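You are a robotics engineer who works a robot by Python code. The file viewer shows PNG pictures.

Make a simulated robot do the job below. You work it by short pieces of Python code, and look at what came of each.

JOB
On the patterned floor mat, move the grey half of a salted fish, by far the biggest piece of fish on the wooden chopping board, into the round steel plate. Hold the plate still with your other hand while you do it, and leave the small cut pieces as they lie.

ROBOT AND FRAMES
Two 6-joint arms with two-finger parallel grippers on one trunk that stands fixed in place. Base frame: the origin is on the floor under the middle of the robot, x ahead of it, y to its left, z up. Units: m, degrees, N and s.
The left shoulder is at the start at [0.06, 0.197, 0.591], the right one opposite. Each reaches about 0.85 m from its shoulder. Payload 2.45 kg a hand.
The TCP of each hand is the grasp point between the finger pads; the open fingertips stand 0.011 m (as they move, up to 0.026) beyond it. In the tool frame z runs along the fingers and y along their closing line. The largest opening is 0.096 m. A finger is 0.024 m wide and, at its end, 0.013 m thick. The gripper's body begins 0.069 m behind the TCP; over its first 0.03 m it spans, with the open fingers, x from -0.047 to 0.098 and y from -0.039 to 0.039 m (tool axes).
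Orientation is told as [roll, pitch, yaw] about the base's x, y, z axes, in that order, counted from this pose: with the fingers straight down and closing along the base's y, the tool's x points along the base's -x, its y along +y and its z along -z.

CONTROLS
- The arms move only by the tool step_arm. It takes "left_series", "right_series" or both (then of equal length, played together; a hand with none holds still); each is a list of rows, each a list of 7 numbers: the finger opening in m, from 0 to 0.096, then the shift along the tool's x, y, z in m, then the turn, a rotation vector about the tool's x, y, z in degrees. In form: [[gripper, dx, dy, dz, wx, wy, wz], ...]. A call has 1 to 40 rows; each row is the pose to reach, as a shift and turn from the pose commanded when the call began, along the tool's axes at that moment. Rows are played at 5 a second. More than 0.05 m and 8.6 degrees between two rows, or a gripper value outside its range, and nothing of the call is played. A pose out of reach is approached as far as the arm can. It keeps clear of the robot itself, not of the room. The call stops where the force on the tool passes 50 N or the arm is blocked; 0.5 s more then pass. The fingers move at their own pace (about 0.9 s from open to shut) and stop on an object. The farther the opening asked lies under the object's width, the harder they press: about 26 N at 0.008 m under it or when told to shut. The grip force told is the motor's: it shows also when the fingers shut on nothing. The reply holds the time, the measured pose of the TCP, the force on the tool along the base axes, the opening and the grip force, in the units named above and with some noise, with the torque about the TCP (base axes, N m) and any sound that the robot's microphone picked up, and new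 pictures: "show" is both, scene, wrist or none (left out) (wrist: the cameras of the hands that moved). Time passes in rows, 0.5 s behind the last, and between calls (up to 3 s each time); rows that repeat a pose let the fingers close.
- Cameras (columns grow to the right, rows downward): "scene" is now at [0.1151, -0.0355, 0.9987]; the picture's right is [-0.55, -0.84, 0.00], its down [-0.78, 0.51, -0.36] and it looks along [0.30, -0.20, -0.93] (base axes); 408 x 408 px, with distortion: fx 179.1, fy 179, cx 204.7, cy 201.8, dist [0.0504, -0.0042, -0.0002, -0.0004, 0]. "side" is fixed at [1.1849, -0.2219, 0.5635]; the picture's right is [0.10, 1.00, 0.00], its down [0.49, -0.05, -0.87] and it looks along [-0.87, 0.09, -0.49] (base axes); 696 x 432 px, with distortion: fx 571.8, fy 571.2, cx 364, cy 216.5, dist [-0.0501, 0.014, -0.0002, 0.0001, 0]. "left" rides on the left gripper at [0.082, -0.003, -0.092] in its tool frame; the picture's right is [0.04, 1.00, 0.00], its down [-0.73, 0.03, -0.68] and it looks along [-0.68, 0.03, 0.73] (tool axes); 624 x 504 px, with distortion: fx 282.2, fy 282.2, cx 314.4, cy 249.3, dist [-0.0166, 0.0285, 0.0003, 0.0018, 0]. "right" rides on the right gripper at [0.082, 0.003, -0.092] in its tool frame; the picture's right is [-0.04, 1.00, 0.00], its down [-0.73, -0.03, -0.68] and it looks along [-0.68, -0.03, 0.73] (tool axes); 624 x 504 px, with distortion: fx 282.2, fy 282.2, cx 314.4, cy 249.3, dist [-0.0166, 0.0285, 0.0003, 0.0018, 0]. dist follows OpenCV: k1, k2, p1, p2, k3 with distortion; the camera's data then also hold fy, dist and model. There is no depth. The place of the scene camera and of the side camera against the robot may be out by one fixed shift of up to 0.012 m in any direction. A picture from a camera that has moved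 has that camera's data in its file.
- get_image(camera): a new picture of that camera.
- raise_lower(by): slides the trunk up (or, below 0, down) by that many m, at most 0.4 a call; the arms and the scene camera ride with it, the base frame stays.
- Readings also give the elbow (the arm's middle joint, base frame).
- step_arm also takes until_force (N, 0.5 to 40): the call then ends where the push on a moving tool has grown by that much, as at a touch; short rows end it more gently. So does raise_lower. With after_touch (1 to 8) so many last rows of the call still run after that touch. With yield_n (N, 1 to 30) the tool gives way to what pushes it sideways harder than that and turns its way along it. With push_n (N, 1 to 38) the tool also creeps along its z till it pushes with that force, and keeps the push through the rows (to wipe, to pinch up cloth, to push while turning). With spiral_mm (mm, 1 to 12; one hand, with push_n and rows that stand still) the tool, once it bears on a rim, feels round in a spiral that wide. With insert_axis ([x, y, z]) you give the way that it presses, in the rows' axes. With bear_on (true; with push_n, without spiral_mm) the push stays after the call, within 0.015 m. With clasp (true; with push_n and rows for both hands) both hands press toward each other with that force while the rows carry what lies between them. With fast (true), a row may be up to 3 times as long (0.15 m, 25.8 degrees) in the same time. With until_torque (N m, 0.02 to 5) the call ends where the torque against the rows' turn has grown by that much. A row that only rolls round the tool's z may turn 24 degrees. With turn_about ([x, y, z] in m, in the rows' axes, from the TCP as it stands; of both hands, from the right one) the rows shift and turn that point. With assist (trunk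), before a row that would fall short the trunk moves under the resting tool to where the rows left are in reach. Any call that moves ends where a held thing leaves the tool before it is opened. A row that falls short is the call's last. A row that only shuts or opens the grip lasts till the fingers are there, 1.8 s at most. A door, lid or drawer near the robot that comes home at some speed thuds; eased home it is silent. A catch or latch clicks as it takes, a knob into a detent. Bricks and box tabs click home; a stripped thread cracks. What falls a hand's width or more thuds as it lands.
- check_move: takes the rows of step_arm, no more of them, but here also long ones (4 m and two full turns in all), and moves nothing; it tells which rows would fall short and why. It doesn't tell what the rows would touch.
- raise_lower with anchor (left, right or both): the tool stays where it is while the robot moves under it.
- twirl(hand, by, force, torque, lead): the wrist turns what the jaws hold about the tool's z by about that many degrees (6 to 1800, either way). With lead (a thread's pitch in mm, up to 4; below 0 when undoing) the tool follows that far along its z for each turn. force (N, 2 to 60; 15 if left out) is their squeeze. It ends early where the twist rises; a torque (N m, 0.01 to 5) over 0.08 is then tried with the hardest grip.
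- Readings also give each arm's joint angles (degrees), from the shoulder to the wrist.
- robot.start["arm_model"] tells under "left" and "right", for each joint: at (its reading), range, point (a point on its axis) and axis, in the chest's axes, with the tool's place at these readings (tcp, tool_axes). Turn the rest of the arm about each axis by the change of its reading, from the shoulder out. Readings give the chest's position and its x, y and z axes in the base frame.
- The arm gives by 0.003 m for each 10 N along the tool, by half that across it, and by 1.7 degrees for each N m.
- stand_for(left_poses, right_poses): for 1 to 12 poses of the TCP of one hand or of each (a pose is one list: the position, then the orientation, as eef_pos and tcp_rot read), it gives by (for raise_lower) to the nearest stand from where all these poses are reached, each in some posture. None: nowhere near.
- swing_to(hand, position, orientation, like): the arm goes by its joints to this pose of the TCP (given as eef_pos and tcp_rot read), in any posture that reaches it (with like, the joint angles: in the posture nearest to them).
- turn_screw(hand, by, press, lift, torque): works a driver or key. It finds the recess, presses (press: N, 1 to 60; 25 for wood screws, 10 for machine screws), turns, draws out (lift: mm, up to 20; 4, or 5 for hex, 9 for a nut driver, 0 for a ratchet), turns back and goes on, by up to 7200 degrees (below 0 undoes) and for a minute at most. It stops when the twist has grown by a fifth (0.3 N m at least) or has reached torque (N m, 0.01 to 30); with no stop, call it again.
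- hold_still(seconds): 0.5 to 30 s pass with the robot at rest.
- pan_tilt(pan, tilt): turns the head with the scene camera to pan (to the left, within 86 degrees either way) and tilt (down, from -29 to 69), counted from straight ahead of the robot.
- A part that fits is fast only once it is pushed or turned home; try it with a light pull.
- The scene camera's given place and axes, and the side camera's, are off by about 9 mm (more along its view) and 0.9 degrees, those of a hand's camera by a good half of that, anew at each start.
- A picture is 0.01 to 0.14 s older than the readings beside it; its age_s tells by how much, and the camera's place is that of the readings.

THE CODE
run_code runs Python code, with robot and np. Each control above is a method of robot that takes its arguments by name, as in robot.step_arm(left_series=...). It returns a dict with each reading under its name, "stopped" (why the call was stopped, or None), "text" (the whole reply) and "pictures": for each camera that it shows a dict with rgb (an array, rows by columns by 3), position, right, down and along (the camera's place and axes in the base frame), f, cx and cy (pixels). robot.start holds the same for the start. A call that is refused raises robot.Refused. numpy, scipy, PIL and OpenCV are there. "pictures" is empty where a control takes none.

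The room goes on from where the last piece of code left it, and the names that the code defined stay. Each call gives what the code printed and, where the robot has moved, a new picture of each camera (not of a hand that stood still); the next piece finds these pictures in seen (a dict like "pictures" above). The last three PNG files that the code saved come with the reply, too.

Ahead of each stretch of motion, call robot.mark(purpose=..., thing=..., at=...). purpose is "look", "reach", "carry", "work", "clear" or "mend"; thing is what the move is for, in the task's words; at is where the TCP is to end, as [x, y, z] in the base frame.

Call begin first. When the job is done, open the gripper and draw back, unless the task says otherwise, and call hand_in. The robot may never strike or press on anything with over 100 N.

Request:
begin()

```text
The code runs in /workdir/runs/start0.
clock: 0.0
left_eef_pos: [0.612, 0.1109, 0.2247]
left_tcp_rot: [0.0, 0.0, 0.0]
left_contact_force: [0.0, -0.3, 0.9]
left_torque: [0.02, 0.04, -0.03]
left_grip_width: 0.0959
left_gripper_force: 0.0
left_joint angles: [-3.2, 79.6, 0.0, 58.7, -28.2, 46.4, 23.8]
left_elbow: [0.3921, 0.1885, 0.6208]
right_eef_pos: [0.3693, -0.3554, 0.2574]
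right_tcp_rot: [0.0, 0.0, 0.1]
right_contact_force: [0.6, 1.1, 0.0]
right_torque: [-0.04, 0.02, -0.02]
right_grip_width: 0.0962
right_gripper_force: 0.1
right_joint angles: [31.2, 43.7, 0.0, 121.9, -78.1, 17.4, 44.7]
right_elbow: [0.2808, -0.3979, 0.752]
trunk travel left (down, up): [-0.066, 0.524]
chest position: [0.0005, -0.0004, 0.5903]
chest axes: [[1.0, -0.0002, -0.0008], [0.0002, 1.0, 0.0], [0.0008, 0.0, 1.0]]
head pan, tilt: [-33.1, 68.8]
at 0 s; pictures: scene, right, left, side
```

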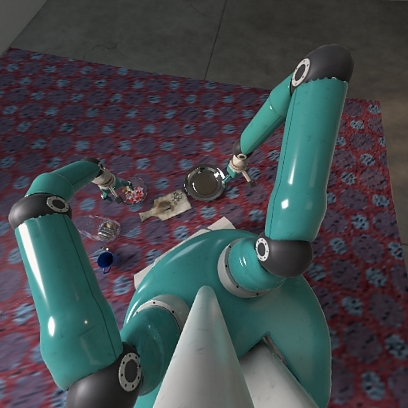

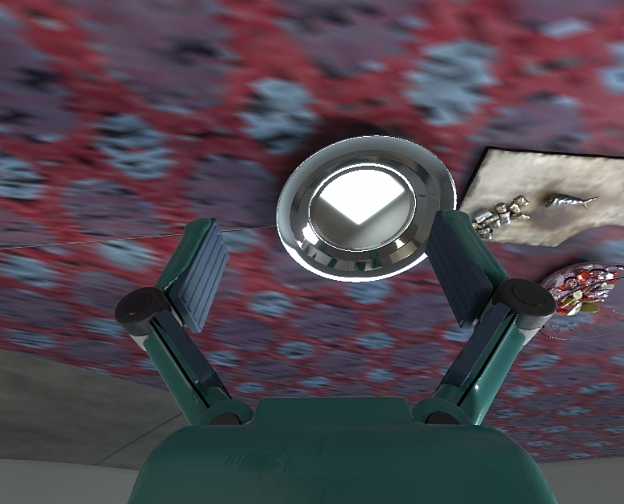

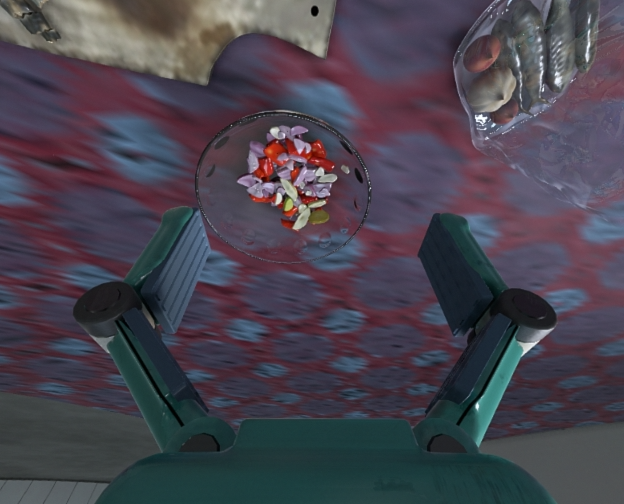

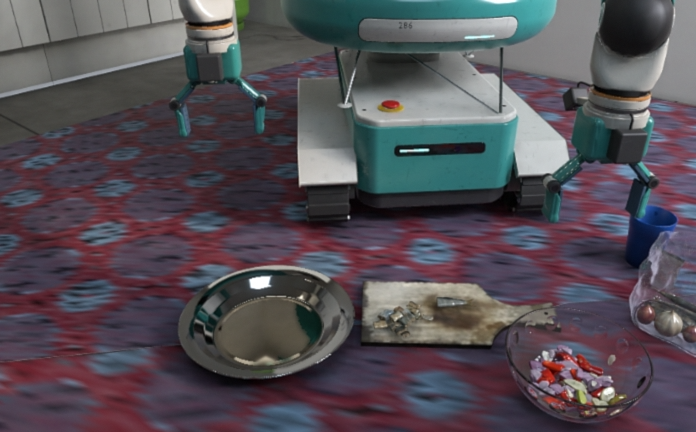

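```python
import cv2, json
from PIL import Image
S=robot.start
print(S.keys())
P=S['pictures']
for k,v in P.items():
    print(k,{a:(b if a!='rgb' else b.shape) for a,b in v.items()})
print(S['arm_model'])
def crop(pic,box,sc,name):
    im=Image.fromarray(pic['rgb']).crop(box)
    im=im.resize((im.width*sc,im.height*sc),Image.BICUBIC); im.save(name)
crop(P['side'],(340,260,580,370),5,'a.png')
crop(P['right'],(440,130,624,270),6,'b.png')
crop(P['scene'],(120,150,250,240),8,'c.png')
```

```text
dict_keys(['stopped', 'text', 'clock', 'left_eef_pos', 'left_tcp_rot', 'left_contact_force', 'left_torque', 'left_grip_width', 'left_gripper_force', 'left_joint angles', 'left_elbow', 'right_eef_pos', 'right_tcp_rot', 'right_contact_force', 'right_torque', 'right_grip_width', 'right_gripper_force', 'right_joint angles', 'right_elbow', 'trunk travel left (down, up)', 'chest position', 'chest axes', 'head pan, tilt', 'pictures', 'arm_model'])
scene {'position': array([ 0.1151, -0.0355,  0.9987]), 'right': array([-5.466e-01, -8.374e-01,  4.000e-04]), 'down': array([-0.7807,  0.5095, -0.3617]), 'along': array([ 0.3027, -0.1981, -0.9323]), 'f': 179.1, 'cx': 204.7, 'cy': 201.8, 'fy': 179.0, 'dist': array([ 0.0504, -0.0042, -0.0002, -0.0004,  0.    ]), 'model': 'radial', 'age_s': 0.065, 'rgb': (408, 408, 3)}
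right {'position': array([ 0.2883, -0.3533,  0.3492]), 'right': array([ 0.0404,  0.9992, -0.0011]), 'down': array([ 0.7332, -0.0289,  0.6794]), 'along': array([ 0.6789, -0.0283, -0.7338]), 'f': 282.2, 'cx': 314.4, 'cy': 249.3, 'fy': 282.2, 'dist': array([-0.0166,  0.0285,  0.0003,  0.0018,  0.    ]), 'model': 'radial', 'age_s': 0.09, 'rgb': (504, 624, 3)}
left {'position': array([0.5296, 0.1082, 0.3151]), 'right': array([-0.041 ,  0.9992, -0.0025]), 'down': array([0.7332, 0.0317, 0.6793]), 'along': array([ 0.6788,  0.0261, -0.7338]), 'f': 282.2, 'cx': 314.4, 'cy': 249.3, 'fy': 282.2, 'dist': array([-0.0166,  0.0285,  0.0003,  0.0018,  0.    ]), 'model': 'radial', 'age_s': 0.078, 'rgb': (504, 624, 3)}
side {'position': array([ 1.1849, -0.2219,  0.5635]), 'right': array([0.0988, 0.9951, 0.    ]), 'down': array([ 0.4906, -0.0487, -0.87  ]), 'along': array([-0.8658,  0.086 , -0.493 ]), 'f': 571.8, 'cx': 364.0, 'cy': 216.5, 'fy': 571.2, 'dist': array([-0.0501,  0.014 , -0.0002,  0.0001,  0.    ]), 'model': 'radial', 'age_s': 0.07, 'rgb': (432, 696, 3)}
{'left': {'at': [-3.24, 79.65, 0.0, 58.67, -28.24, 46.43, 23.78], 'range': [[-129.0, 129.0], [-84.0, 118.0], [0.0, 0.0], [2.0, 147.0], [-164.0, 164.0], [-115.0, 115.0], [-172.0, 172.0]], 'point': [[0.0597, 0.143, -0.147], [0.0595, 0.1972, 0.0015], [0.1582, 0.1982, 0.0205], [0.3947, 0.188, 0.032], [0.4818, 0.1681, -0.0081], [0.6107, 0.1116, -0.1415], [0.6108, 0.1116, -0.2115]], 'axis': [[-0.0007, 0.3429, 0.9394], [0.0568, 0.9379, -0.3423], [0.0, 0.0, 0.0], [0.0568, 0.9379, -0.3423], [-0.6645, 0.2914, 0.6881], [0.4026, 0.9154, 0.0011], [-0.0019, -0.0004, 1.0]], 'slides': [False, False, False, False, False, False, False], 'tcp': [0.6111, 0.1117, -0.3631], 'tool_axes': [[-1.0, -0.0007, -0.0019], [-0.0007, 1.0, 0.0004], [0.0019, 0.0004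, -1.0]]}, 'right': {'at': [31.19, 43.67, 0.0, 121.91, -78.07, 17.44, 44.73], 'range': [[-129.0, 129.0], [-84.0, 118.0], [0.0, 0.0], [2.0, 147.0], [-164.0, 164.0], [-115.0, 115.0], [-172.0, 172.0]], 'point': [[0.0597, -0.143, -0.147], [0.0595, -0.1972, 0.0015], [0.1188, -0.2558, 0.0575], [0.2792, -0.3968, 0.1605], [0.3281, -0.3973, 0.0757], [0.3695, -0.3564, -0.1093], [0.3696, -0.3564, -0.1793]], 'axis': [[0.0007, 0.3429, -0.9394], [0.5177, 0.8036, 0.2937], [0.0, 0.0, 0.0], [0.5177, 0.8036, 0.2937], [0.2138, 0.2109, -0.9539], [-0.7036, 0.7106, -0.0005], [0.0008, 0.0, -1.0]], 'slides': [False, False, False, False, False, False, False], 'tcp': [0.3697, -0.3564, -0.3309], 'tool_axes': [[-1.0, 0.0003, -0.0008], [0.0003, 1.0, 0.0], [0.0008, 0.0, -1.0]]}}
at 0 s; pictures: a.png, b.png, c.png
```

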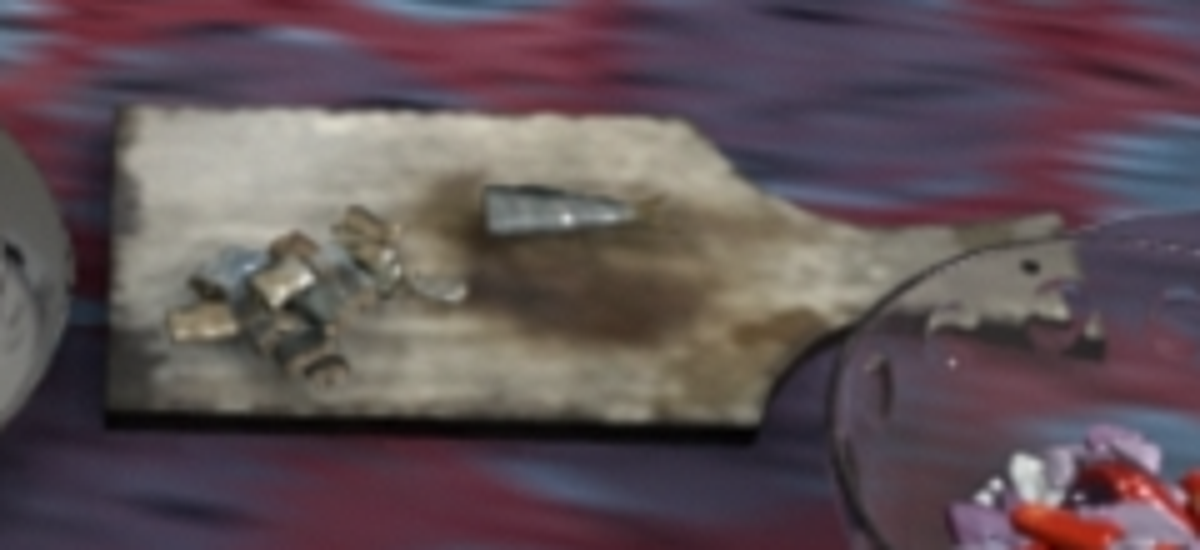

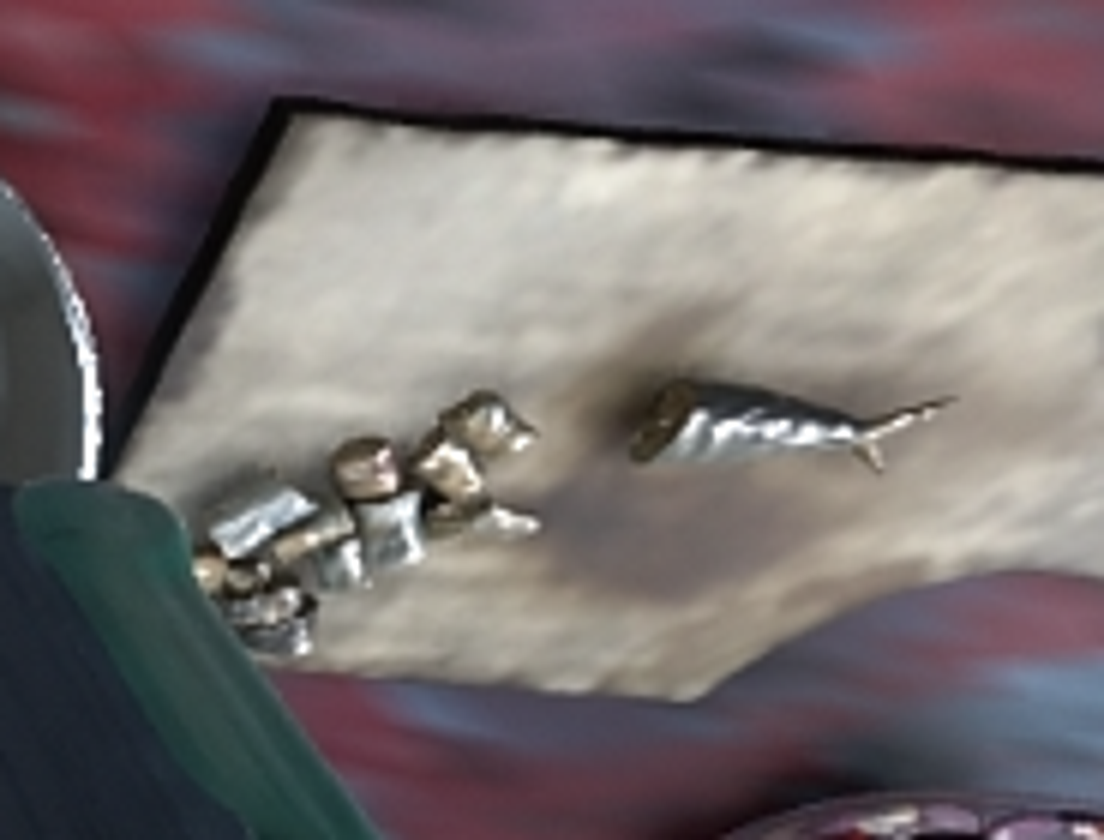

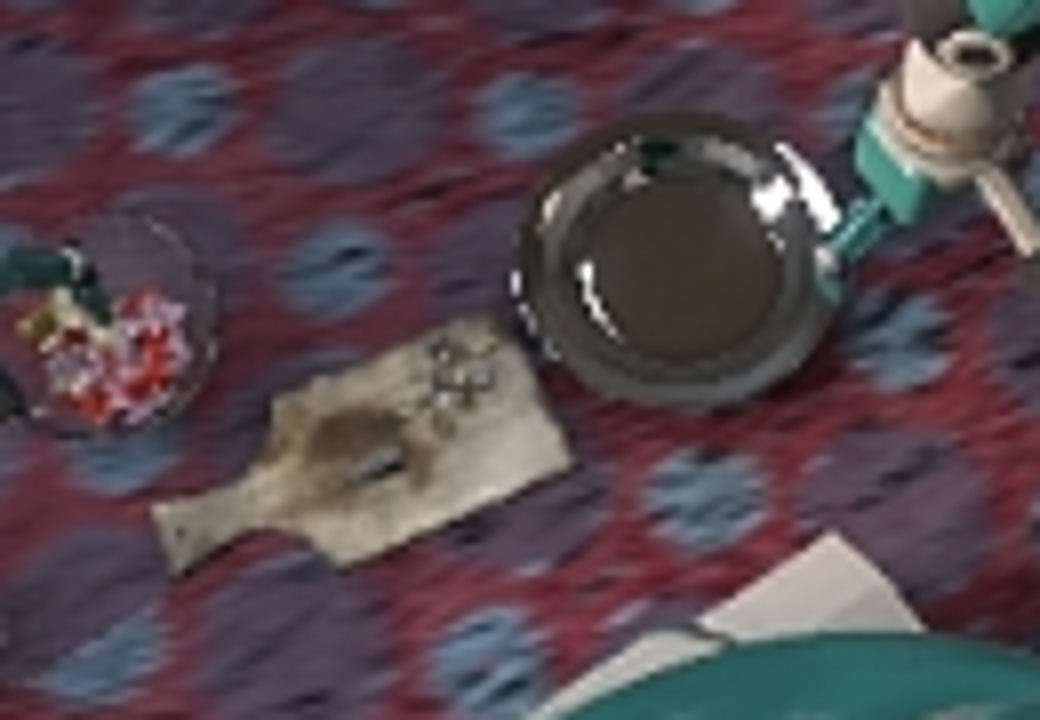

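```python
def ray(pic,u,v):
    K=np.array([[pic['f'],0,pic['cx']],[0,pic.get('fy',pic['f']),pic['cy']],[0,0,1]])
    x,y=cv2.undistortPoints(np.array([[[u,v]]],float),K,np.array(pic['dist'],float))[0,0]
    d=x*pic['right']+y*pic['down']+pic['along']
    return np.array(pic['position'],float),d/np.linalg.norm(d)
def onz(pic,u,v,z):
    o,d=ray(pic,u,v); return o+d*(z-o[2])/d[2]
def proj(pic,p):
    p=np.atleast_2d(p)-pic['position']
    c=np.stack([p@pic['right'],p@pic['down'],p@pic['along']],1)
    K=np.array([[pic['f'],0,pic['cx']],[0,pic.get('fy',pic['f']),pic['cy']],[0,0,1]])
    return cv2.projectPoints(c,np.zeros(3),np.zeros(3),K,np.array(pic['dist'],float))[0][:,0]
def tri(obs):
    A=np.zeros((3,3));b=np.zeros(3);rs=[]
    for pic,u,v in obs:
        o,d=ray(pic,u,v);M=np.eye(3)-np.outer(d,d);A+=M;b+=M@o;rs.append((o,M))
    p=np.linalg.solve(A,b)
    return p,[round(float(np.linalg.norm(M@(p-o))),4) for o,M in rs]
np.set_printoptions(precision=4,suppress=True)
sd=lambda x,y:(P['side'],340+x/5-.5,260+y/5-.5)
rt=lambda x,y:(P['right'],440+x/6-.5,130+y/6-.5)
sc=lambda x,y:(P['scene'],120+x/8-.5,150+y/8-.5)
print('board near right corner',tri([sd(120,106),rt(292,115),sc(574,464)]))
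print('board far left corner',tri([sd(758,424),rt(697,700),sc(275,398)]))
print('fish cut',tri([sd(487,210),rt(665,420),sc(402,458)]))
print('fish tail root',tri([sd(635,212),rt(862,437),sc(352,478)]))
crop(P['left'],(0,0,360,120),3,'a.png')
crop(P['right'],(265,120,475,295),5,'b.png')
crop(P['side'],(165,250,375,395),5,'c.png')
```

```text
board near right corner (array([ 0.4411, -0.1534,  0.0222]), [0.0046, 0.0043, 0.0063])
board far left corner (array([0.6054, 0.0064, 0.0215]), [0.0061, 0.006, 0.0094])
fish cut (array([ 0.5122, -0.0502,  0.0276]), [0.0056, 0.0038, 0.0072])
fish tail root (array([ 0.5182, -0.0094,  0.0292]), [0.0087, 0.005, 0.0108])
at 0 s; pictures: a.png, b.png, c.png
```

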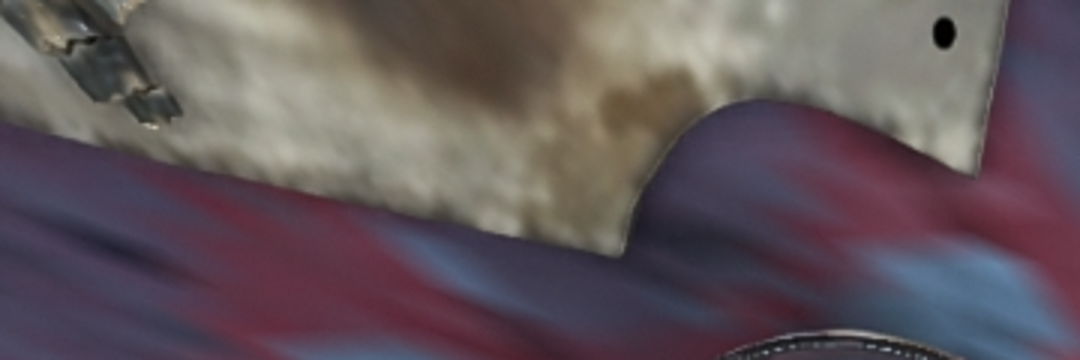

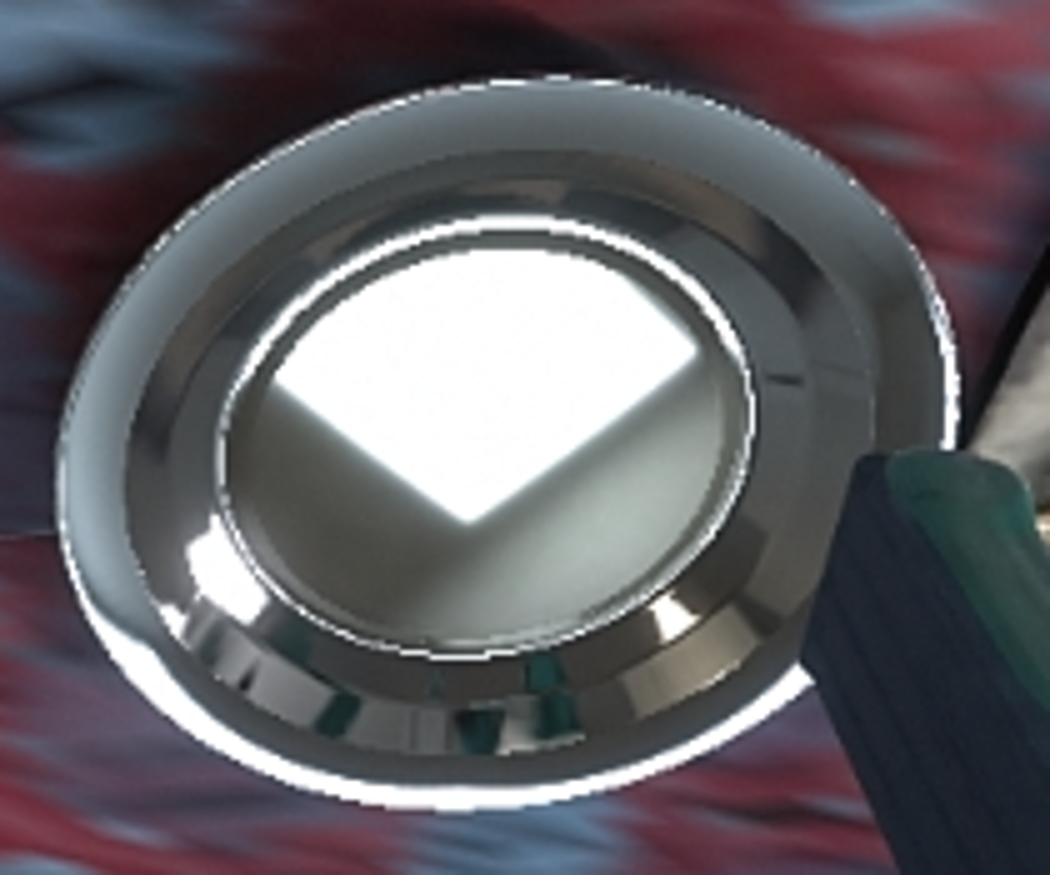

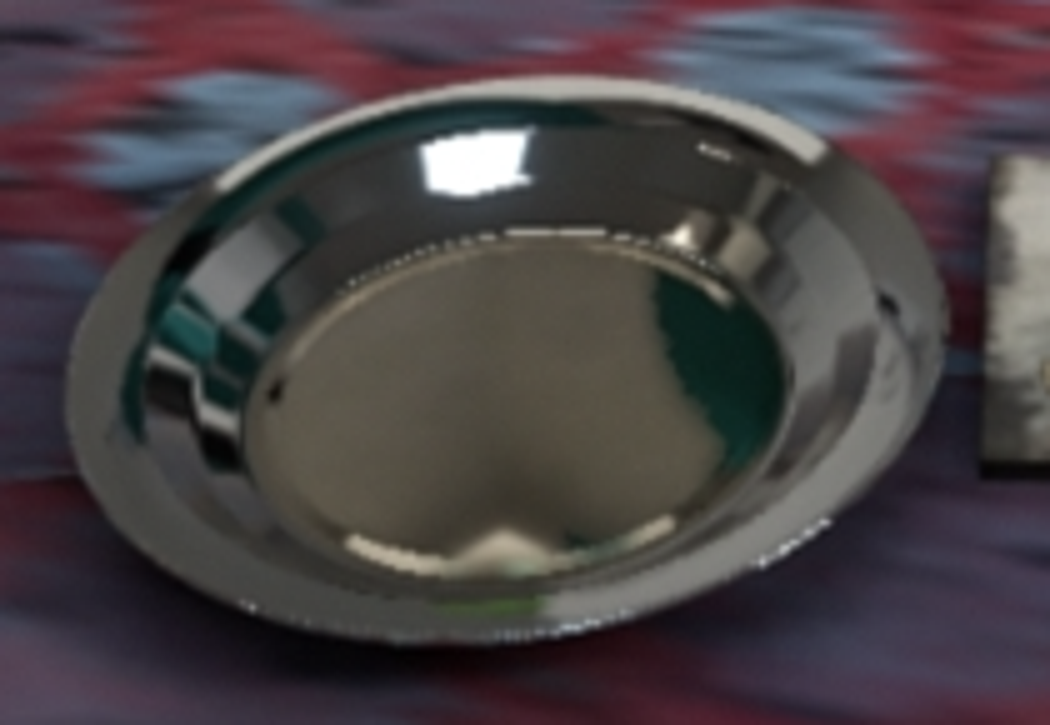

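```python
from scipy.optimize import least_squares
from scipy.spatial.transform import Rotation as Rot
r5=lambda x,y:(265+x/5-.5,120+y/5-.5)
s5=lambda x,y:(165+x/5-.5,250+y/5-.5)
rimR=[r5(*p) for p in [(555,75),(700,97),(852,180),(935,290),(961,400),(810,685),(650,775),(450,813),(300,785),(170,715),(85,610),(55,490),(90,345),(160,235),(260,155),(400,97)]]
rimS=[s5(*p) for p in [(560,73),(700,90),(825,143),(915,235),(947,330),(915,435),(830,528),(700,600),(580,635),(440,647),(250,612),(130,530),(65,410),(110,290),(220,180),(380,100)]]
rimC=[sc(*p)[1:] for p in [(680,112),(790,148),(846,250),(800,362),(690,408),(560,365),(514,270),(560,158)]]
botR=[r5(*p) for p in [(520,218),(660,258),(754,400),(700,540),(590,628),(460,657),(320,620),(220,470),(270,330),(380,250)]]
botS=[s5(*p) for p in [(555,232),(700,258),(790,380),(740,500),(600,575),(480,590),(330,550),(243,420),(345,283),(440,247)]]
inR=[r5(*p) for p in [(540,150),(720,185),(850,310),(875,400),(740,665),(580,742),(450,755),(300,720),(175,635),(125,490),(190,315),(330,200)]]
def circ(pts):
    A=np.c_[2*pts[:,:2],np.ones(len(pts))];b=(pts[:,:2]**2).sum(1)
    s=np.linalg.lstsq(A,b,rcond=None)[0];r=np.sqrt(s[2]+s[0]**2+s[1]**2)
    return s[:2],round(r,4),round(np.std(np.linalg.norm(pts[:,:2]-s[:2],axis=1)),4)
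for z in [0.02,0.03,0.04,0.05]:
    print(z,[circ(np.array([onz(P[c],u,v,z) for u,v in L])) for c,L in [('right',rimR),('side',rimS),('scene',rimC),('right',inR)]])
for z in [0,0.01,0.02]:
    print('bot',z,[circ(np.array([onz(P[c],u,v,z) for u,v in L])) for c,L in [('right',botR),('side',botS)]])
lf=lambda x,y:(P['left'],x/3-.5,y/3-.5)
print(tri([lf(622,256),rt(697,700)]),tri([lf(622,256),sd(758,424)]),tri([lf(944,33),sd(1030,266)]))
def ortho(pic,z,x0=0.25,x1=0.95,y0=-0.65,y1=0.35,res=0.001):
    xs=np.arange(x1,x0,-res);ys=np.arange(y1,y0,-res)
    X,Y=np.meshgrid(xs,ys,indexing='ij')
    pts=np.stack([X.ravel(),Y.ravel(),np.full(X.size,z)],1)
    p=pts-pic['position'];c=np.stack([p@pic['right'],p@pic['down'],p@pic['along']],1)
    x=c[:,0]/c[:,2];y=c[:,1]/c[:,2];r2=x*x+y*y;k1,k2,p1,p2,k3=pic['dist']
    f=1+k1*r2+k2*r2*r2
    u=(x*f+2*p1*x*y+p2*(r2+2*x*x))*pic['f']+pic['cx'];v=(y*f+p1*(r2+2*y*y)+2*p2*x*y)*pic['fy']+pic['cy']
    u[c[:,2]<0.02]=-10
    return cv2.remap(pic['rgb'],u.reshape(X.shape).astype('f4'),v.reshape(X.shape).astype('f4'),cv2.INTER_CUBIC)
for n,c in zip('abc',['right','left','side']): Image.fromarray(ortho(P[c],0.005)).save(n+'.png')
```

```text
0.02 [(array([ 0.5443, -0.2919]), np.float64(0.129), np.float64(0.0009)), (array([ 0.5099, -0.2986]), np.float64(0.129), np.float64(0.0019)), (array([ 0.5466, -0.3161]), np.float64(0.1273), np.float64(0.0005)), (array([ 0.5389, -0.2927]), np.float64(0.1065), np.float64(0.0008))]
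0.03 [(array([ 0.5365, -0.2938]), np.float64(0.1251), np.float64(0.0009)), (array([ 0.5223, -0.2972]), np.float64(0.1266), np.float64(0.0019)), (array([ 0.5422, -0.3133]), np.float64(0.126), np.float64(0.0005)), (array([ 0.5313, -0.2945]), np.float64(0.1033), np.float64(0.0008))]
0.04 [(array([ 0.5287, -0.2956]), np.float64(0.1212), np.float64(0.0009)), (array([ 0.5348, -0.2958]), np.float64(0.1243), np.float64(0.0018)), (array([ 0.5378, -0.3104]), np.float64(0.1247), np.float64(0.0005)), (array([ 0.5237, -0.2963]), np.float64(0.1001), np.float64(0.0008))]
0.05 [(array([ 0.5209, -0.2975]), np.float64(0.1173), np.float64(0.0009)), (array([ 0.5472, -0.2944]), np.float64(0.1219), np.float64(0.0018)), (array([ 0.5333, -0.3075]), np.float64(0.1234), np.float64(0.0005)), (array([ 0.5161, -0.2982]), np.float64(0.0968), np.float64(0.0008))]
bot 0 [(array([ 0.5385, -0.2938]), np.float64(0.0787), np.float64(0.0006)), (array([ 0.5184, -0.2982]), np.float64(0.0808), np.float64(0.0011))]
bot 0.01 [(array([ 0.5314, -0.2955]), np.float64(0.0764), np.float64(0.0006)), (array([ 0.5302, -0.2968]), np.float64(0.0794), np.float64(0.0011))]
bot 0.02 [(array([ 0.5242, -0.2972]), np.float64(0.0742), np.float64(0.0006)), (array([ 0.5421, -0.2955]), np.float64(0.0779), np.float64(0.001))]
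(array([0.5996, 0.0099, 0.0204]), [0.0008, 0.0008]) (array([0.601 , 0.0118, 0.0171]), [0.0029, 0.0029]) (array([0.5448, 0.111 , 0.0191]), [0.0038, 0.0038])
at 0 s; pictures: a.png, b.png, c.png
```

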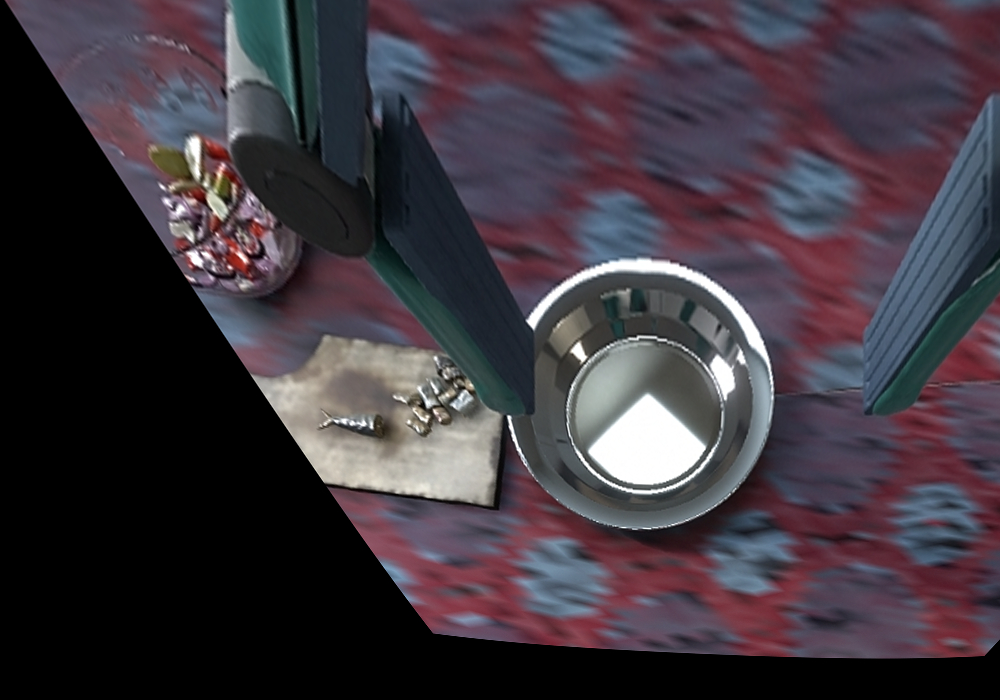

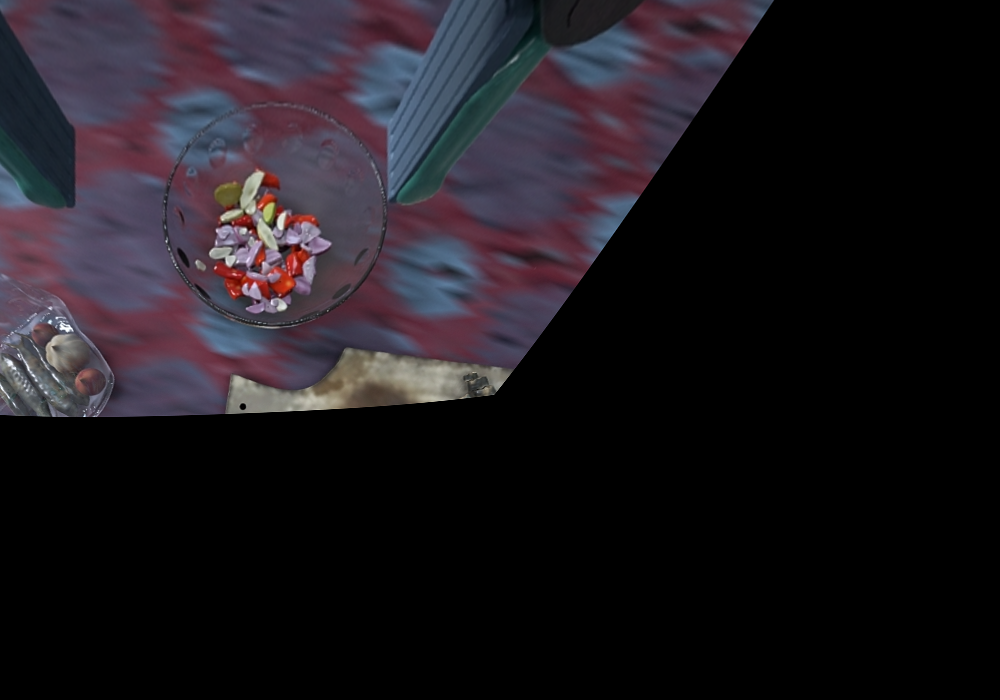

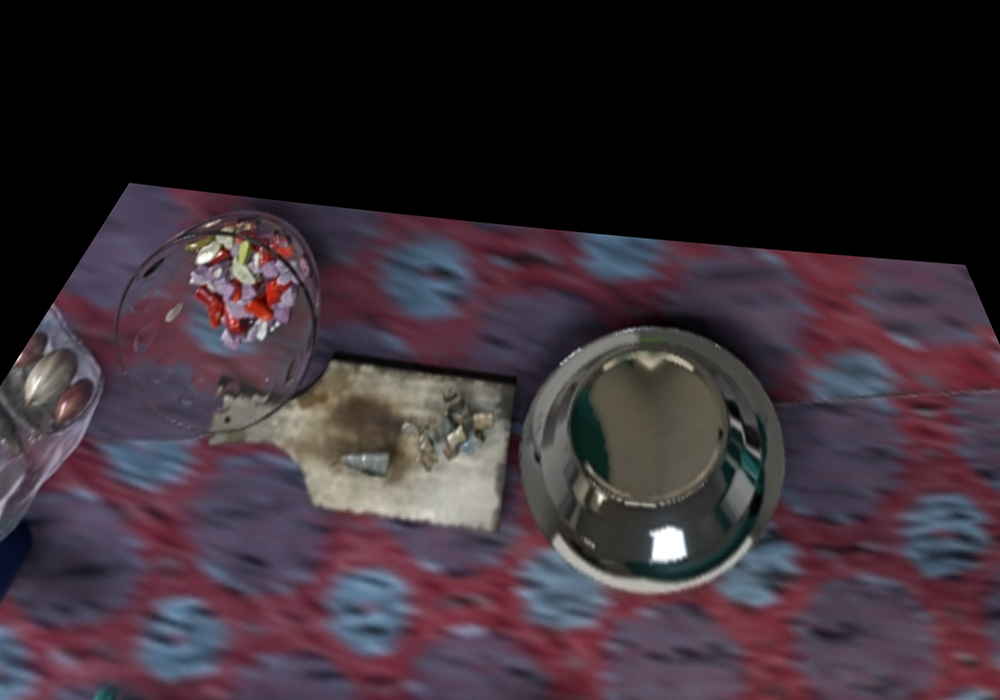

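```python
def two(pic,b1,b2,sc,name):
    ims=[Image.fromarray(pic['rgb']).crop(b) for b in (b1,b2)]
    ims=[np.array(i.resize((i.width*sc,i.height*sc),Image.BICUBIC)) for i in ims]
    a=np.hstack(ims).astype(float)/255
    Image.fromarray((a**0.7*255).astype('u1')).save(name)
two(P['right'],(160,200,240,340),(415,200,495,340),7,'a.png')
two(P['left'],(140,200,220,340),(410,200,490,340),7,'b.png')
crop(P['side'],(150,0,290,150),6,'c.png')
R0=np.diag([-1.,1,-1])
def Rof(rpy): return Rot.from_euler('xyz',rpy,degrees=True).as_matrix()@R0
def rpyof(R): return Rot.from_matrix(R@R0.T).as_euler('xyz',degrees=True)
for h in ['right','left']:
    R=Rof(S[h+'_tcp_rot']);p=np.array(S[h+'_eef_pos'])
    pts=np.array([[sx*0.012,sy*0.048,0.011] for sy in(-1,1) for sx in (1,-1)])
    print(h,proj(P[h],p+pts@R.T), R.T@(P[h]['position']-p))
print('base corner',tri([(P['side'],299,186),sc(832,532)]))
def Rleft(az,th):
    a,t=np.radians([az,th]);u=np.array([np.cos(a),np.sin(a),0]) # toward wrist
    z=-u*np.sin(t)+np.array([0,0,-np.cos(t)]);x=-u*np.cos(t)+np.array([0,0,np.sin(t)])
    return np.c_[x,np.cross(z,x),z]
def Rright(az,al,s=1):
    a,t=np.radians([az,al]);u=np.array([np.cos(a),np.sin(a),0]) # pointing direction
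    z=u*np.cos(t)+np.array([0,0,-np.sin(t)]);x=s*np.array([-u[1],u[0],0])
    return np.c_[x,np.cross(z,x),z]
C=np.array([0.531,-0.296,0])
LP=[[0.515,-0.025,0.047,*rpyof(Rleft(83,25))],[0.505,-0.268,0.04,*rpyof(Rleft(125,32))]]
print(LP)
print(robot.stand_for(left_poses=LP))
for az in (30,45,60):
  for s in (1,-1):
    u=np.array([np.cos(np.radians(az)),np.sin(np.radians(az)),0])
    p=C-u*0.128+[0,0,0.04]
    r=robot.stand_for(left_poses=LP,right_poses=[[*p,*rpyof(Rright(az,27,s))]]*2)
    print(az,s,r.get('text'))
```

```text
right [[207.2746 208.9961]
 [221.677  249.0157]
 [428.1518 201.1891]
 [416.7445 243.0549]] [ 0.081   0.0022 -0.0918]
left [[203.1976 205.864 ]
 [214.2948 247.0505]
 [424.1386 213.5673]
 [409.3831 253.2248]] [ 0.0824 -0.0027 -0.0904]
base corner (array([ 0.2832, -0.2531,  0.1197]), [0.0068, 0.0068])
[[0.515, -0.025, 0.047, np.float64(6.3611093629270335e-15), np.float64(24.999999999999996), np.float64(83.0)], [0.505, -0.268, 0.04, np.float64(1.2722218725854067e-14), np.float64(31.999999999999993), np.float64(125.00000000000001)]]
{'stopped': None, 'text': 'by: None', 'by': None, 'pictures': {}}
30 1 by: None
30 -1 by: None
45 1 by: None
45 -1 by: None
60 1 by: None
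60 -1 by: None
at 0 s; pictures: scene, side, a.png, b.png, c.png
```

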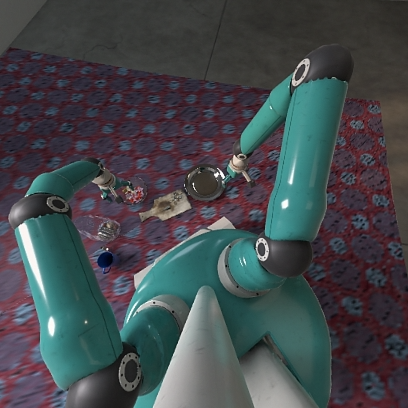

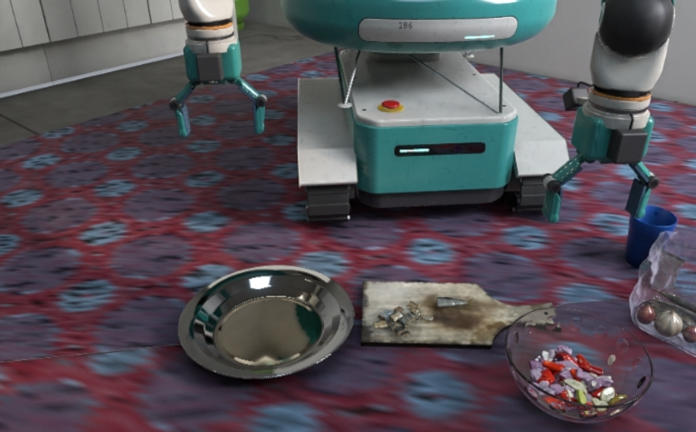

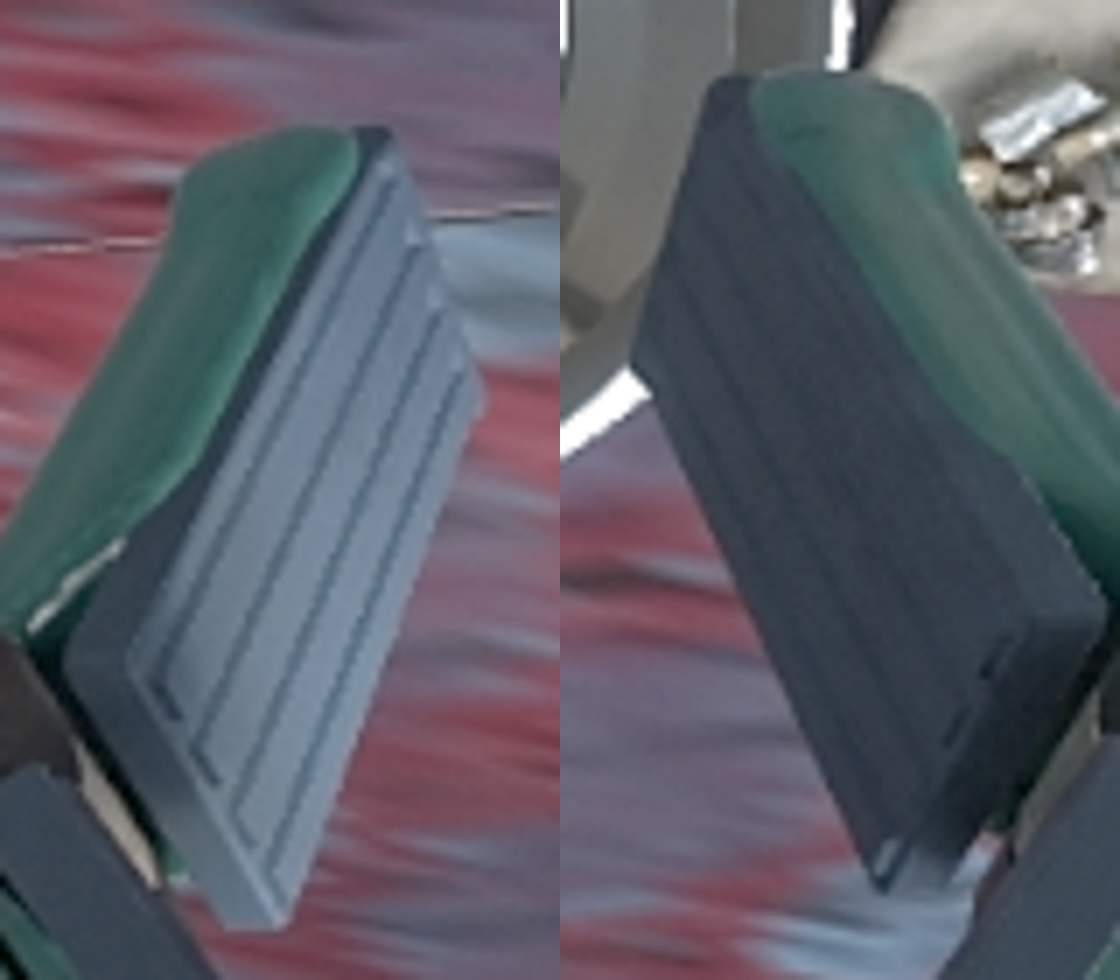

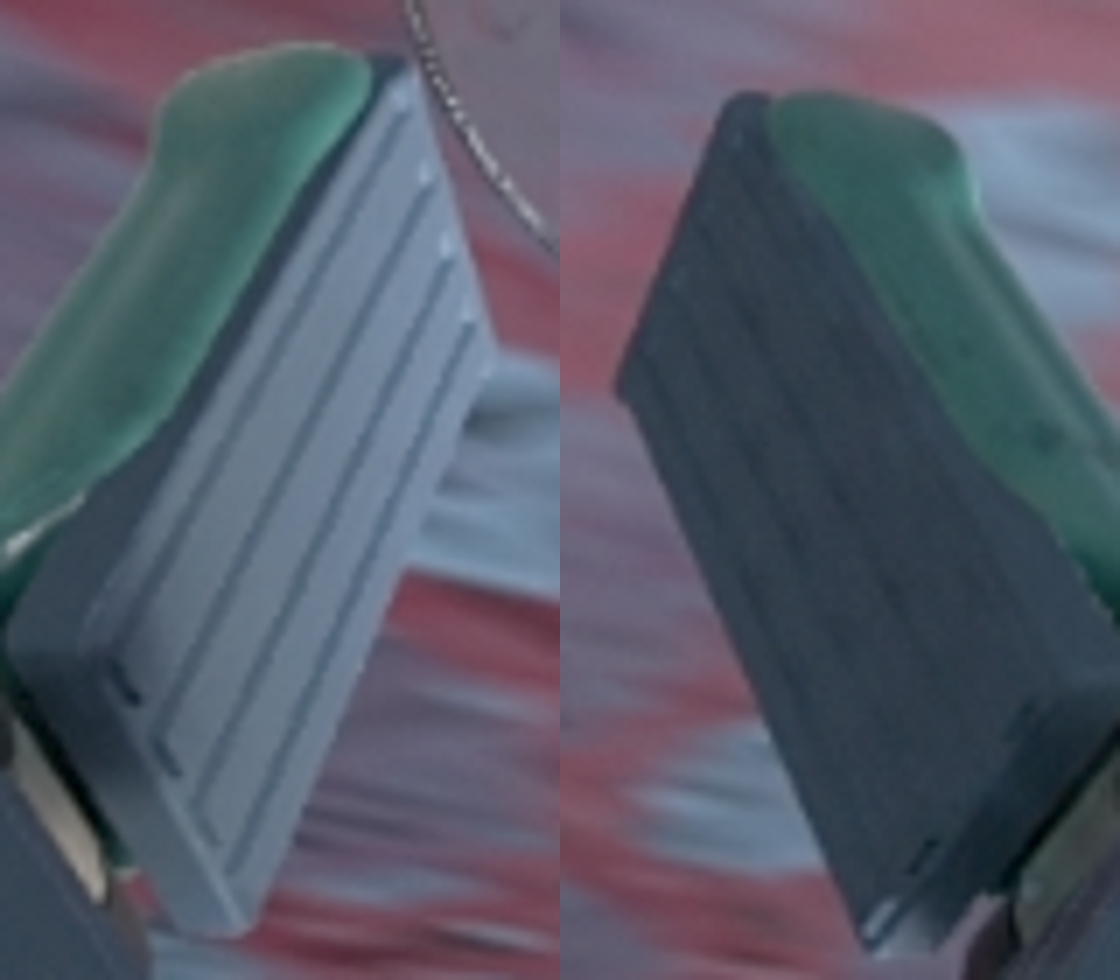

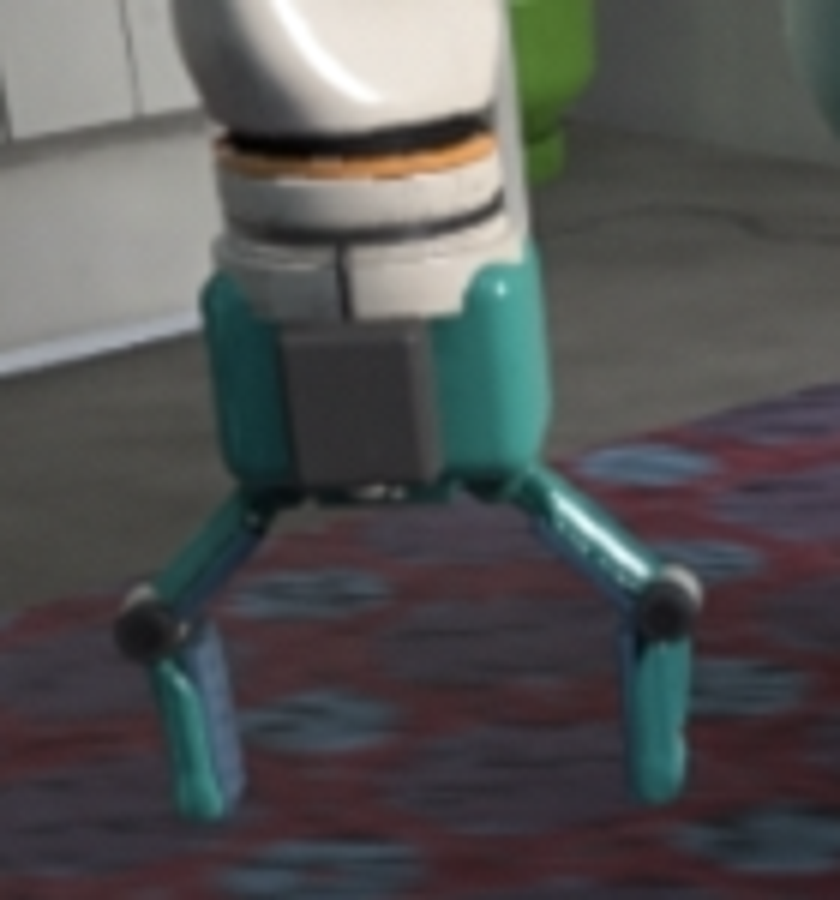

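```python
def sf(hand,p,R):
    return robot.stand_for(**{hand+'_poses':[[float(x) for x in [*p,*rpyof(R)]]]})['by']
for th in (0,15,25,35):
    R=Rleft(83,th); print('pick',th,sf('left',np.array([0.513,-0.035,0.025])-0.025*R[:,2],R))
for az in (105,120,135):
    print('place',az,[(th,sf('left',np.array([0.514,-0.278,0.018])-0.025*Rleft(az,th)[:,2],Rleft(az,th))) for th in (25,30,35,40,45,55)])
for az in (30,45,60):
  for s in (1,-1):
    u=np.array([np.cos(np.radians(az)),np.sin(np.radians(az)),0])
    p=C-u*0.128+[0,0,0.04]
    print('right',az,s,[(al,sf('right',p,Rright(az,al,s))) for al in (20,27,35,45)])
```

```text
pick 0 None
pick 15 0.0
pick 25 0.0
pick 35 None
place 105 [(25, None), (30, None), (35, None), (40, None), (45, None), (55, None)]
place 120 [(25, None), (30, None), (35, None), (40, None), (45, None), (55, None)]
place 135 [(25, None), (30, None), (35, None), (40, None), (45, None), (55, None)]
right 30 1 [(20, 0.0), (27, 0.0), (35, 0.0), (45, 0.0)]
right 30 -1 [(20, 0.0), (27, 0.0), (35, 0.0), (45, 0.0)]
right 45 1 [(20, None), (27, None), (35, 0.0), (45, 0.0)]
right 45 -1 [(20, None), (27, None), (35, 0.0), (45, 0.0)]
right 60 1 [(20, None), (27, None), (35, None), (45, None)]
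right 60 -1 [(20, None), (27, None), (35, None), (45, None)]
at 0 s; pictures: scene, side
```

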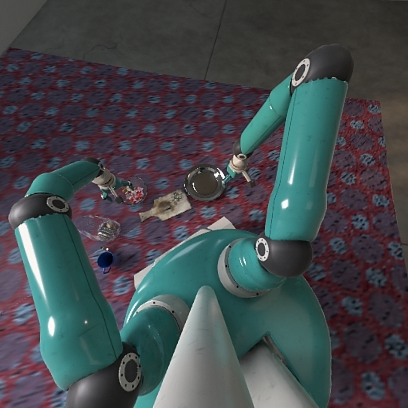

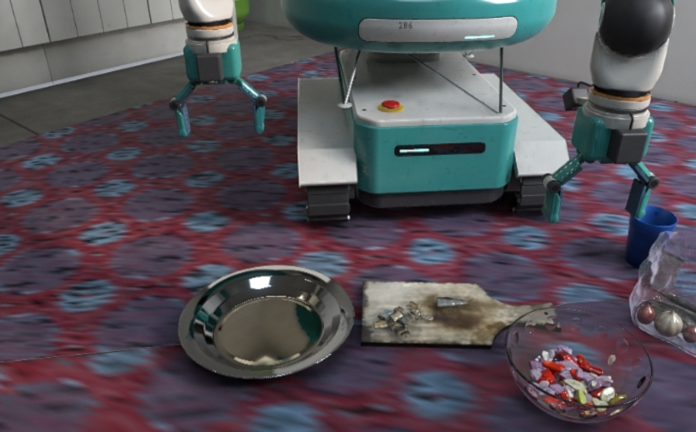

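```python
cur={h:(np.array(S[h+'_eef_pos']),Rof(S[h+'_tcp_rot'])) for h in('left','right')}
def row(h,p,R,g):
    p0,Rc=cur[h]
    return [float(x) for x in [g,*(Rc.T@(np.array(p)-p0)),*Rot.from_matrix(Rc.T@R).as_rotvec(degrees=True)]]
def cm(h,*poses):
    return robot.check_move(**{h+'_series':[row(h,p,R,0.04) for p,R in poses]})['text']
def tipL(t,az,th):
    R=Rleft(az,th);return np.array(t)-0.025*R[:,2],R
for th in (0,15,25,35):
    print(th,cm('left',tipL([0.513,-0.035,0.025],83,th)))
for th in (30,40,50):
    print(th,cm('left',tipL([0.513,-0.035,0.1],83,25),tipL([0.5,-0.15,0.1],110,th),tipL([0.5,-0.22,0.08],125,th),tipL([0.5,-0.25,0.03],125,th),tipL([0.514,-0.278,0.018],125,th)))
```

```text
0 every row is in reach
15 every row is in reach
25 every row is in reach
35 every row is in reach
30 left hand would fall short: row 3, 4, 5 (row 3: the arm would meet the robot's body; short by 0.043 m and 9.0 degrees; no clear posture reaches the last pose from here; with assist the robot looks for a place from which the rows are in reach)
40 left hand would fall short: row 3, 4, 5 (row 3: the arm would meet the robot's body; short by 0.024 m and 5.0 degrees; no clear posture reaches the last pose from here; with assist the robot looks for a place from which the rows are in reach)
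50 left hand would fall short: row 3, 4, 5 (row 3: the arm would meet the robot's body; short by 0.01 m and 2.0 degrees; no clear posture reaches the last pose from here; with assist the robot looks for a place from which the rows are in reach)
at 0 s; pictures: scene, side
```

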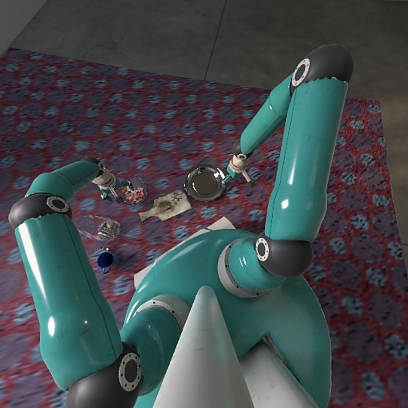

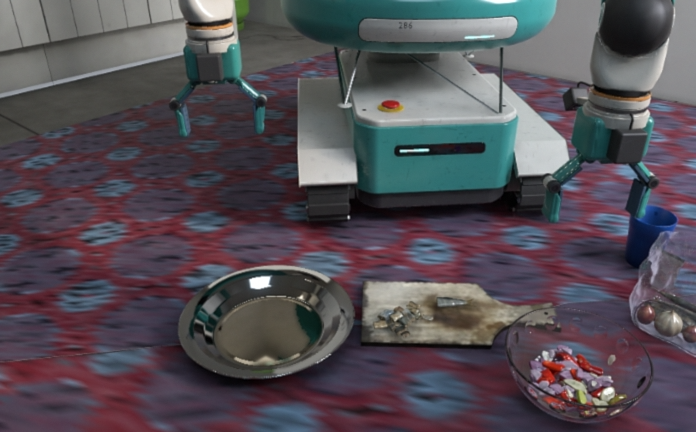

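```python
import time,re
def short(t):
    if 'every row' in t: return 'OK'
    m=re.search(r'short by ([\d.]+) m',t)
    return ('B' if 'body' in t else 'R')+(m.group(1) if m else '?')
t0=time.time()
for tp in ([0.53,-0.24,0.025],[0.53,-0.26,0.025]):
  print(tp)
  for az in (75,90,105,120):
    print(az,[(th,short(cm('left',tipL(tp,az,th)))) for th in (30,40,50,60)])
print(time.time()-t0)
print(cm('left',tipL([0.53,-0.24,0.025],90,45)))
```

```text
[0.53, -0.24, 0.025]
75 [(30, 'R0.215'), (40, 'R0.236'), (50, 'R0.262'), (60, 'R0.281')]
90 [(30, 'R0.164'), (40, 'R0.173'), (50, 'R0.213'), (60, 'R0.239')]
105 [(30, 'B0.096'), (40, 'R0.066'), (50, 'R0.074'), (60, 'R0.111')]
120 [(30, 'B0.08'), (40, 'B0.049'), (50, 'R0.031'), (60, 'R0.051')]
[0.53, -0.26, 0.025]
75 [(30, 'R0.235'), (40, 'R0.255'), (50, 'R0.278'), (60, 'R0.294')]
90 [(30, 'R0.185'), (40, 'R0.203'), (50, 'R0.226'), (60, 'R0.26')]
105 [(30, 'B0.127'), (40, 'R0.095'), (50, 'R0.098'), (60, 'R0.136')]
120 [(30, 'B0.105'), (40, 'B0.072'), (50, 'B0.049'), (60, 'R0.065')]
14.155483484268188
left hand would fall short: row 1 (row 1: the arm is stretched; short by 0.194 m and 49.0 degrees; no clear posture reaches the last pose from here; with assist the robot looks for a place from which the rows are in reach)
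at 0 s; pictures: scene, side
```

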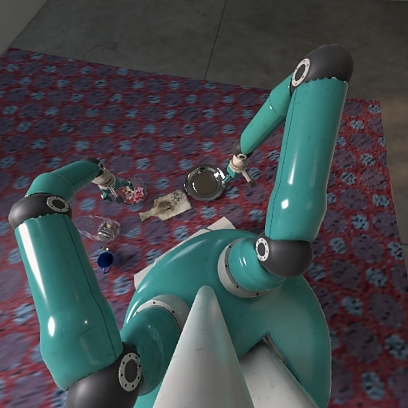

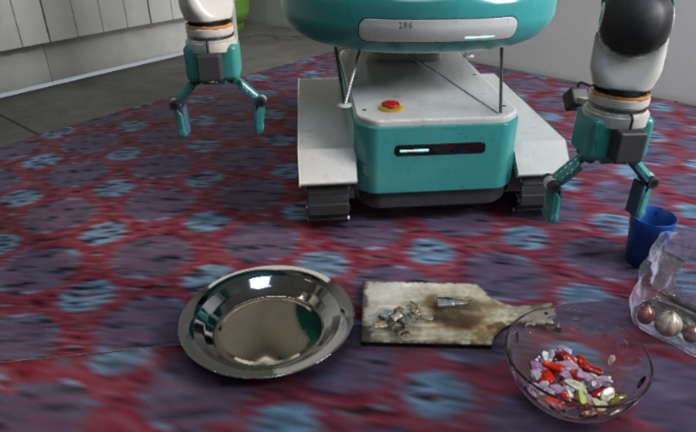

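```python
AM=S['arm_model']
def fk(h,q,chest=np.array([0,0,0.5903])):
    m=AM[h];R=np.eye(3);t=np.zeros(3);pts=[]
    for i in range(7):
        p=np.array(m['point'][i]);a=np.array(m['axis'][i])
        pts.append(R@p+t+chest)
        if np.linalg.norm(a)<.5: continue
        Ri=Rot.from_rotvec(a/np.linalg.norm(a)*np.radians(q[i]-m['at'][i])).as_matrix()
        t=t+R@(p-Ri@p);R=R@Ri
    return R@np.array(m['tcp'])+t+chest,R@np.array(m['tool_axes']).T,np.array(pts)
def ik(h,p,R,q0,chest=np.array([0,0,0.5903])):
    def f(q):
        pp,RR,_=fk(h,q,chest);return np.r_[(pp-p)*100,Rot.from_matrix(RR@R.T).as_rotvec()*20,(q-q0)*1e-4]
    q0=np.array(q0,float)
    s=least_squares(f,q0);return s.x,np.linalg.norm(s.fun[:6])
sh=np.array([0.0595,0.1972,0.5918])
t0=time.time()
R=Rleft(110,35)
for dz in (-0.2,-0.25,-0.3,-0.35,-0.4):
  out=[]
  for L in (0.54,0.58,0.60,0.615):
    hh=np.sqrt(L*L-dz*dz);lo,hi=10,70
    for it in range(6):
        a=(lo+hi)/2;w=sh+[hh*np.cos(np.radians(a)),-hh*np.sin(np.radians(a)),dz]
        t=short(cm('left',(w+0.2216*R[:,2],R)))
        if t=='OK': lo=a
        else: hi=a;why=t
    w=sh+[hh*np.cos(np.radians(lo)),-hh*np.sin(np.radians(lo)),dz]
    out.append((L,round(lo),w[:2].round(3).tolist(),why))
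  print(dz,out)
print(time.time()-t0)
```

```text
-0.2 [(0.54, 33, [0.478, -0.079], 'B0.003'), (0.58, 32, [0.523, -0.088], 'B0.009'), (0.6, 30, [0.551, -0.083], 'B0.007'), (0.615, 28, [0.574, -0.074], 'B0.005')]
-0.25 [(0.54, 34, [0.455, -0.073], 'B0.008'), (0.58, 32, [0.505, -0.077], 'B0.006'), (0.6, 31, [0.529, -0.081], 'B0.011'), (0.615, 29, [0.552, -0.073], 'B0.008')]
-0.3 [(0.54, 35, [0.426, -0.062], 'B0.008'), (0.58, 32, [0.478, -0.07], 'B0.007'), (0.6, 31, [0.507, -0.068], 'B0.004'), (0.615, 30, [0.526, -0.069], 'B0.009')]
-0.35 [(0.54, 37, [0.387, -0.051], 'B0.009'), (0.58, 33, [0.445, -0.058], 'B0.003'), (0.6, 32, [0.475, -0.058], 'B0.003'), (0.615, 30, [0.499, -0.053], 'B0.004')]
-0.4 [(0.54, 40, [0.337, -0.036], 'B0.007'), (0.58, 35, [0.402, -0.046], 'B0.005'), (0.6, 33, [0.433, -0.049], 'R0.008'), (0.615, 22, [0.492, 0.021], 'R0.004')]
34.11658024787903
at 0 s; pictures: scene, side
```

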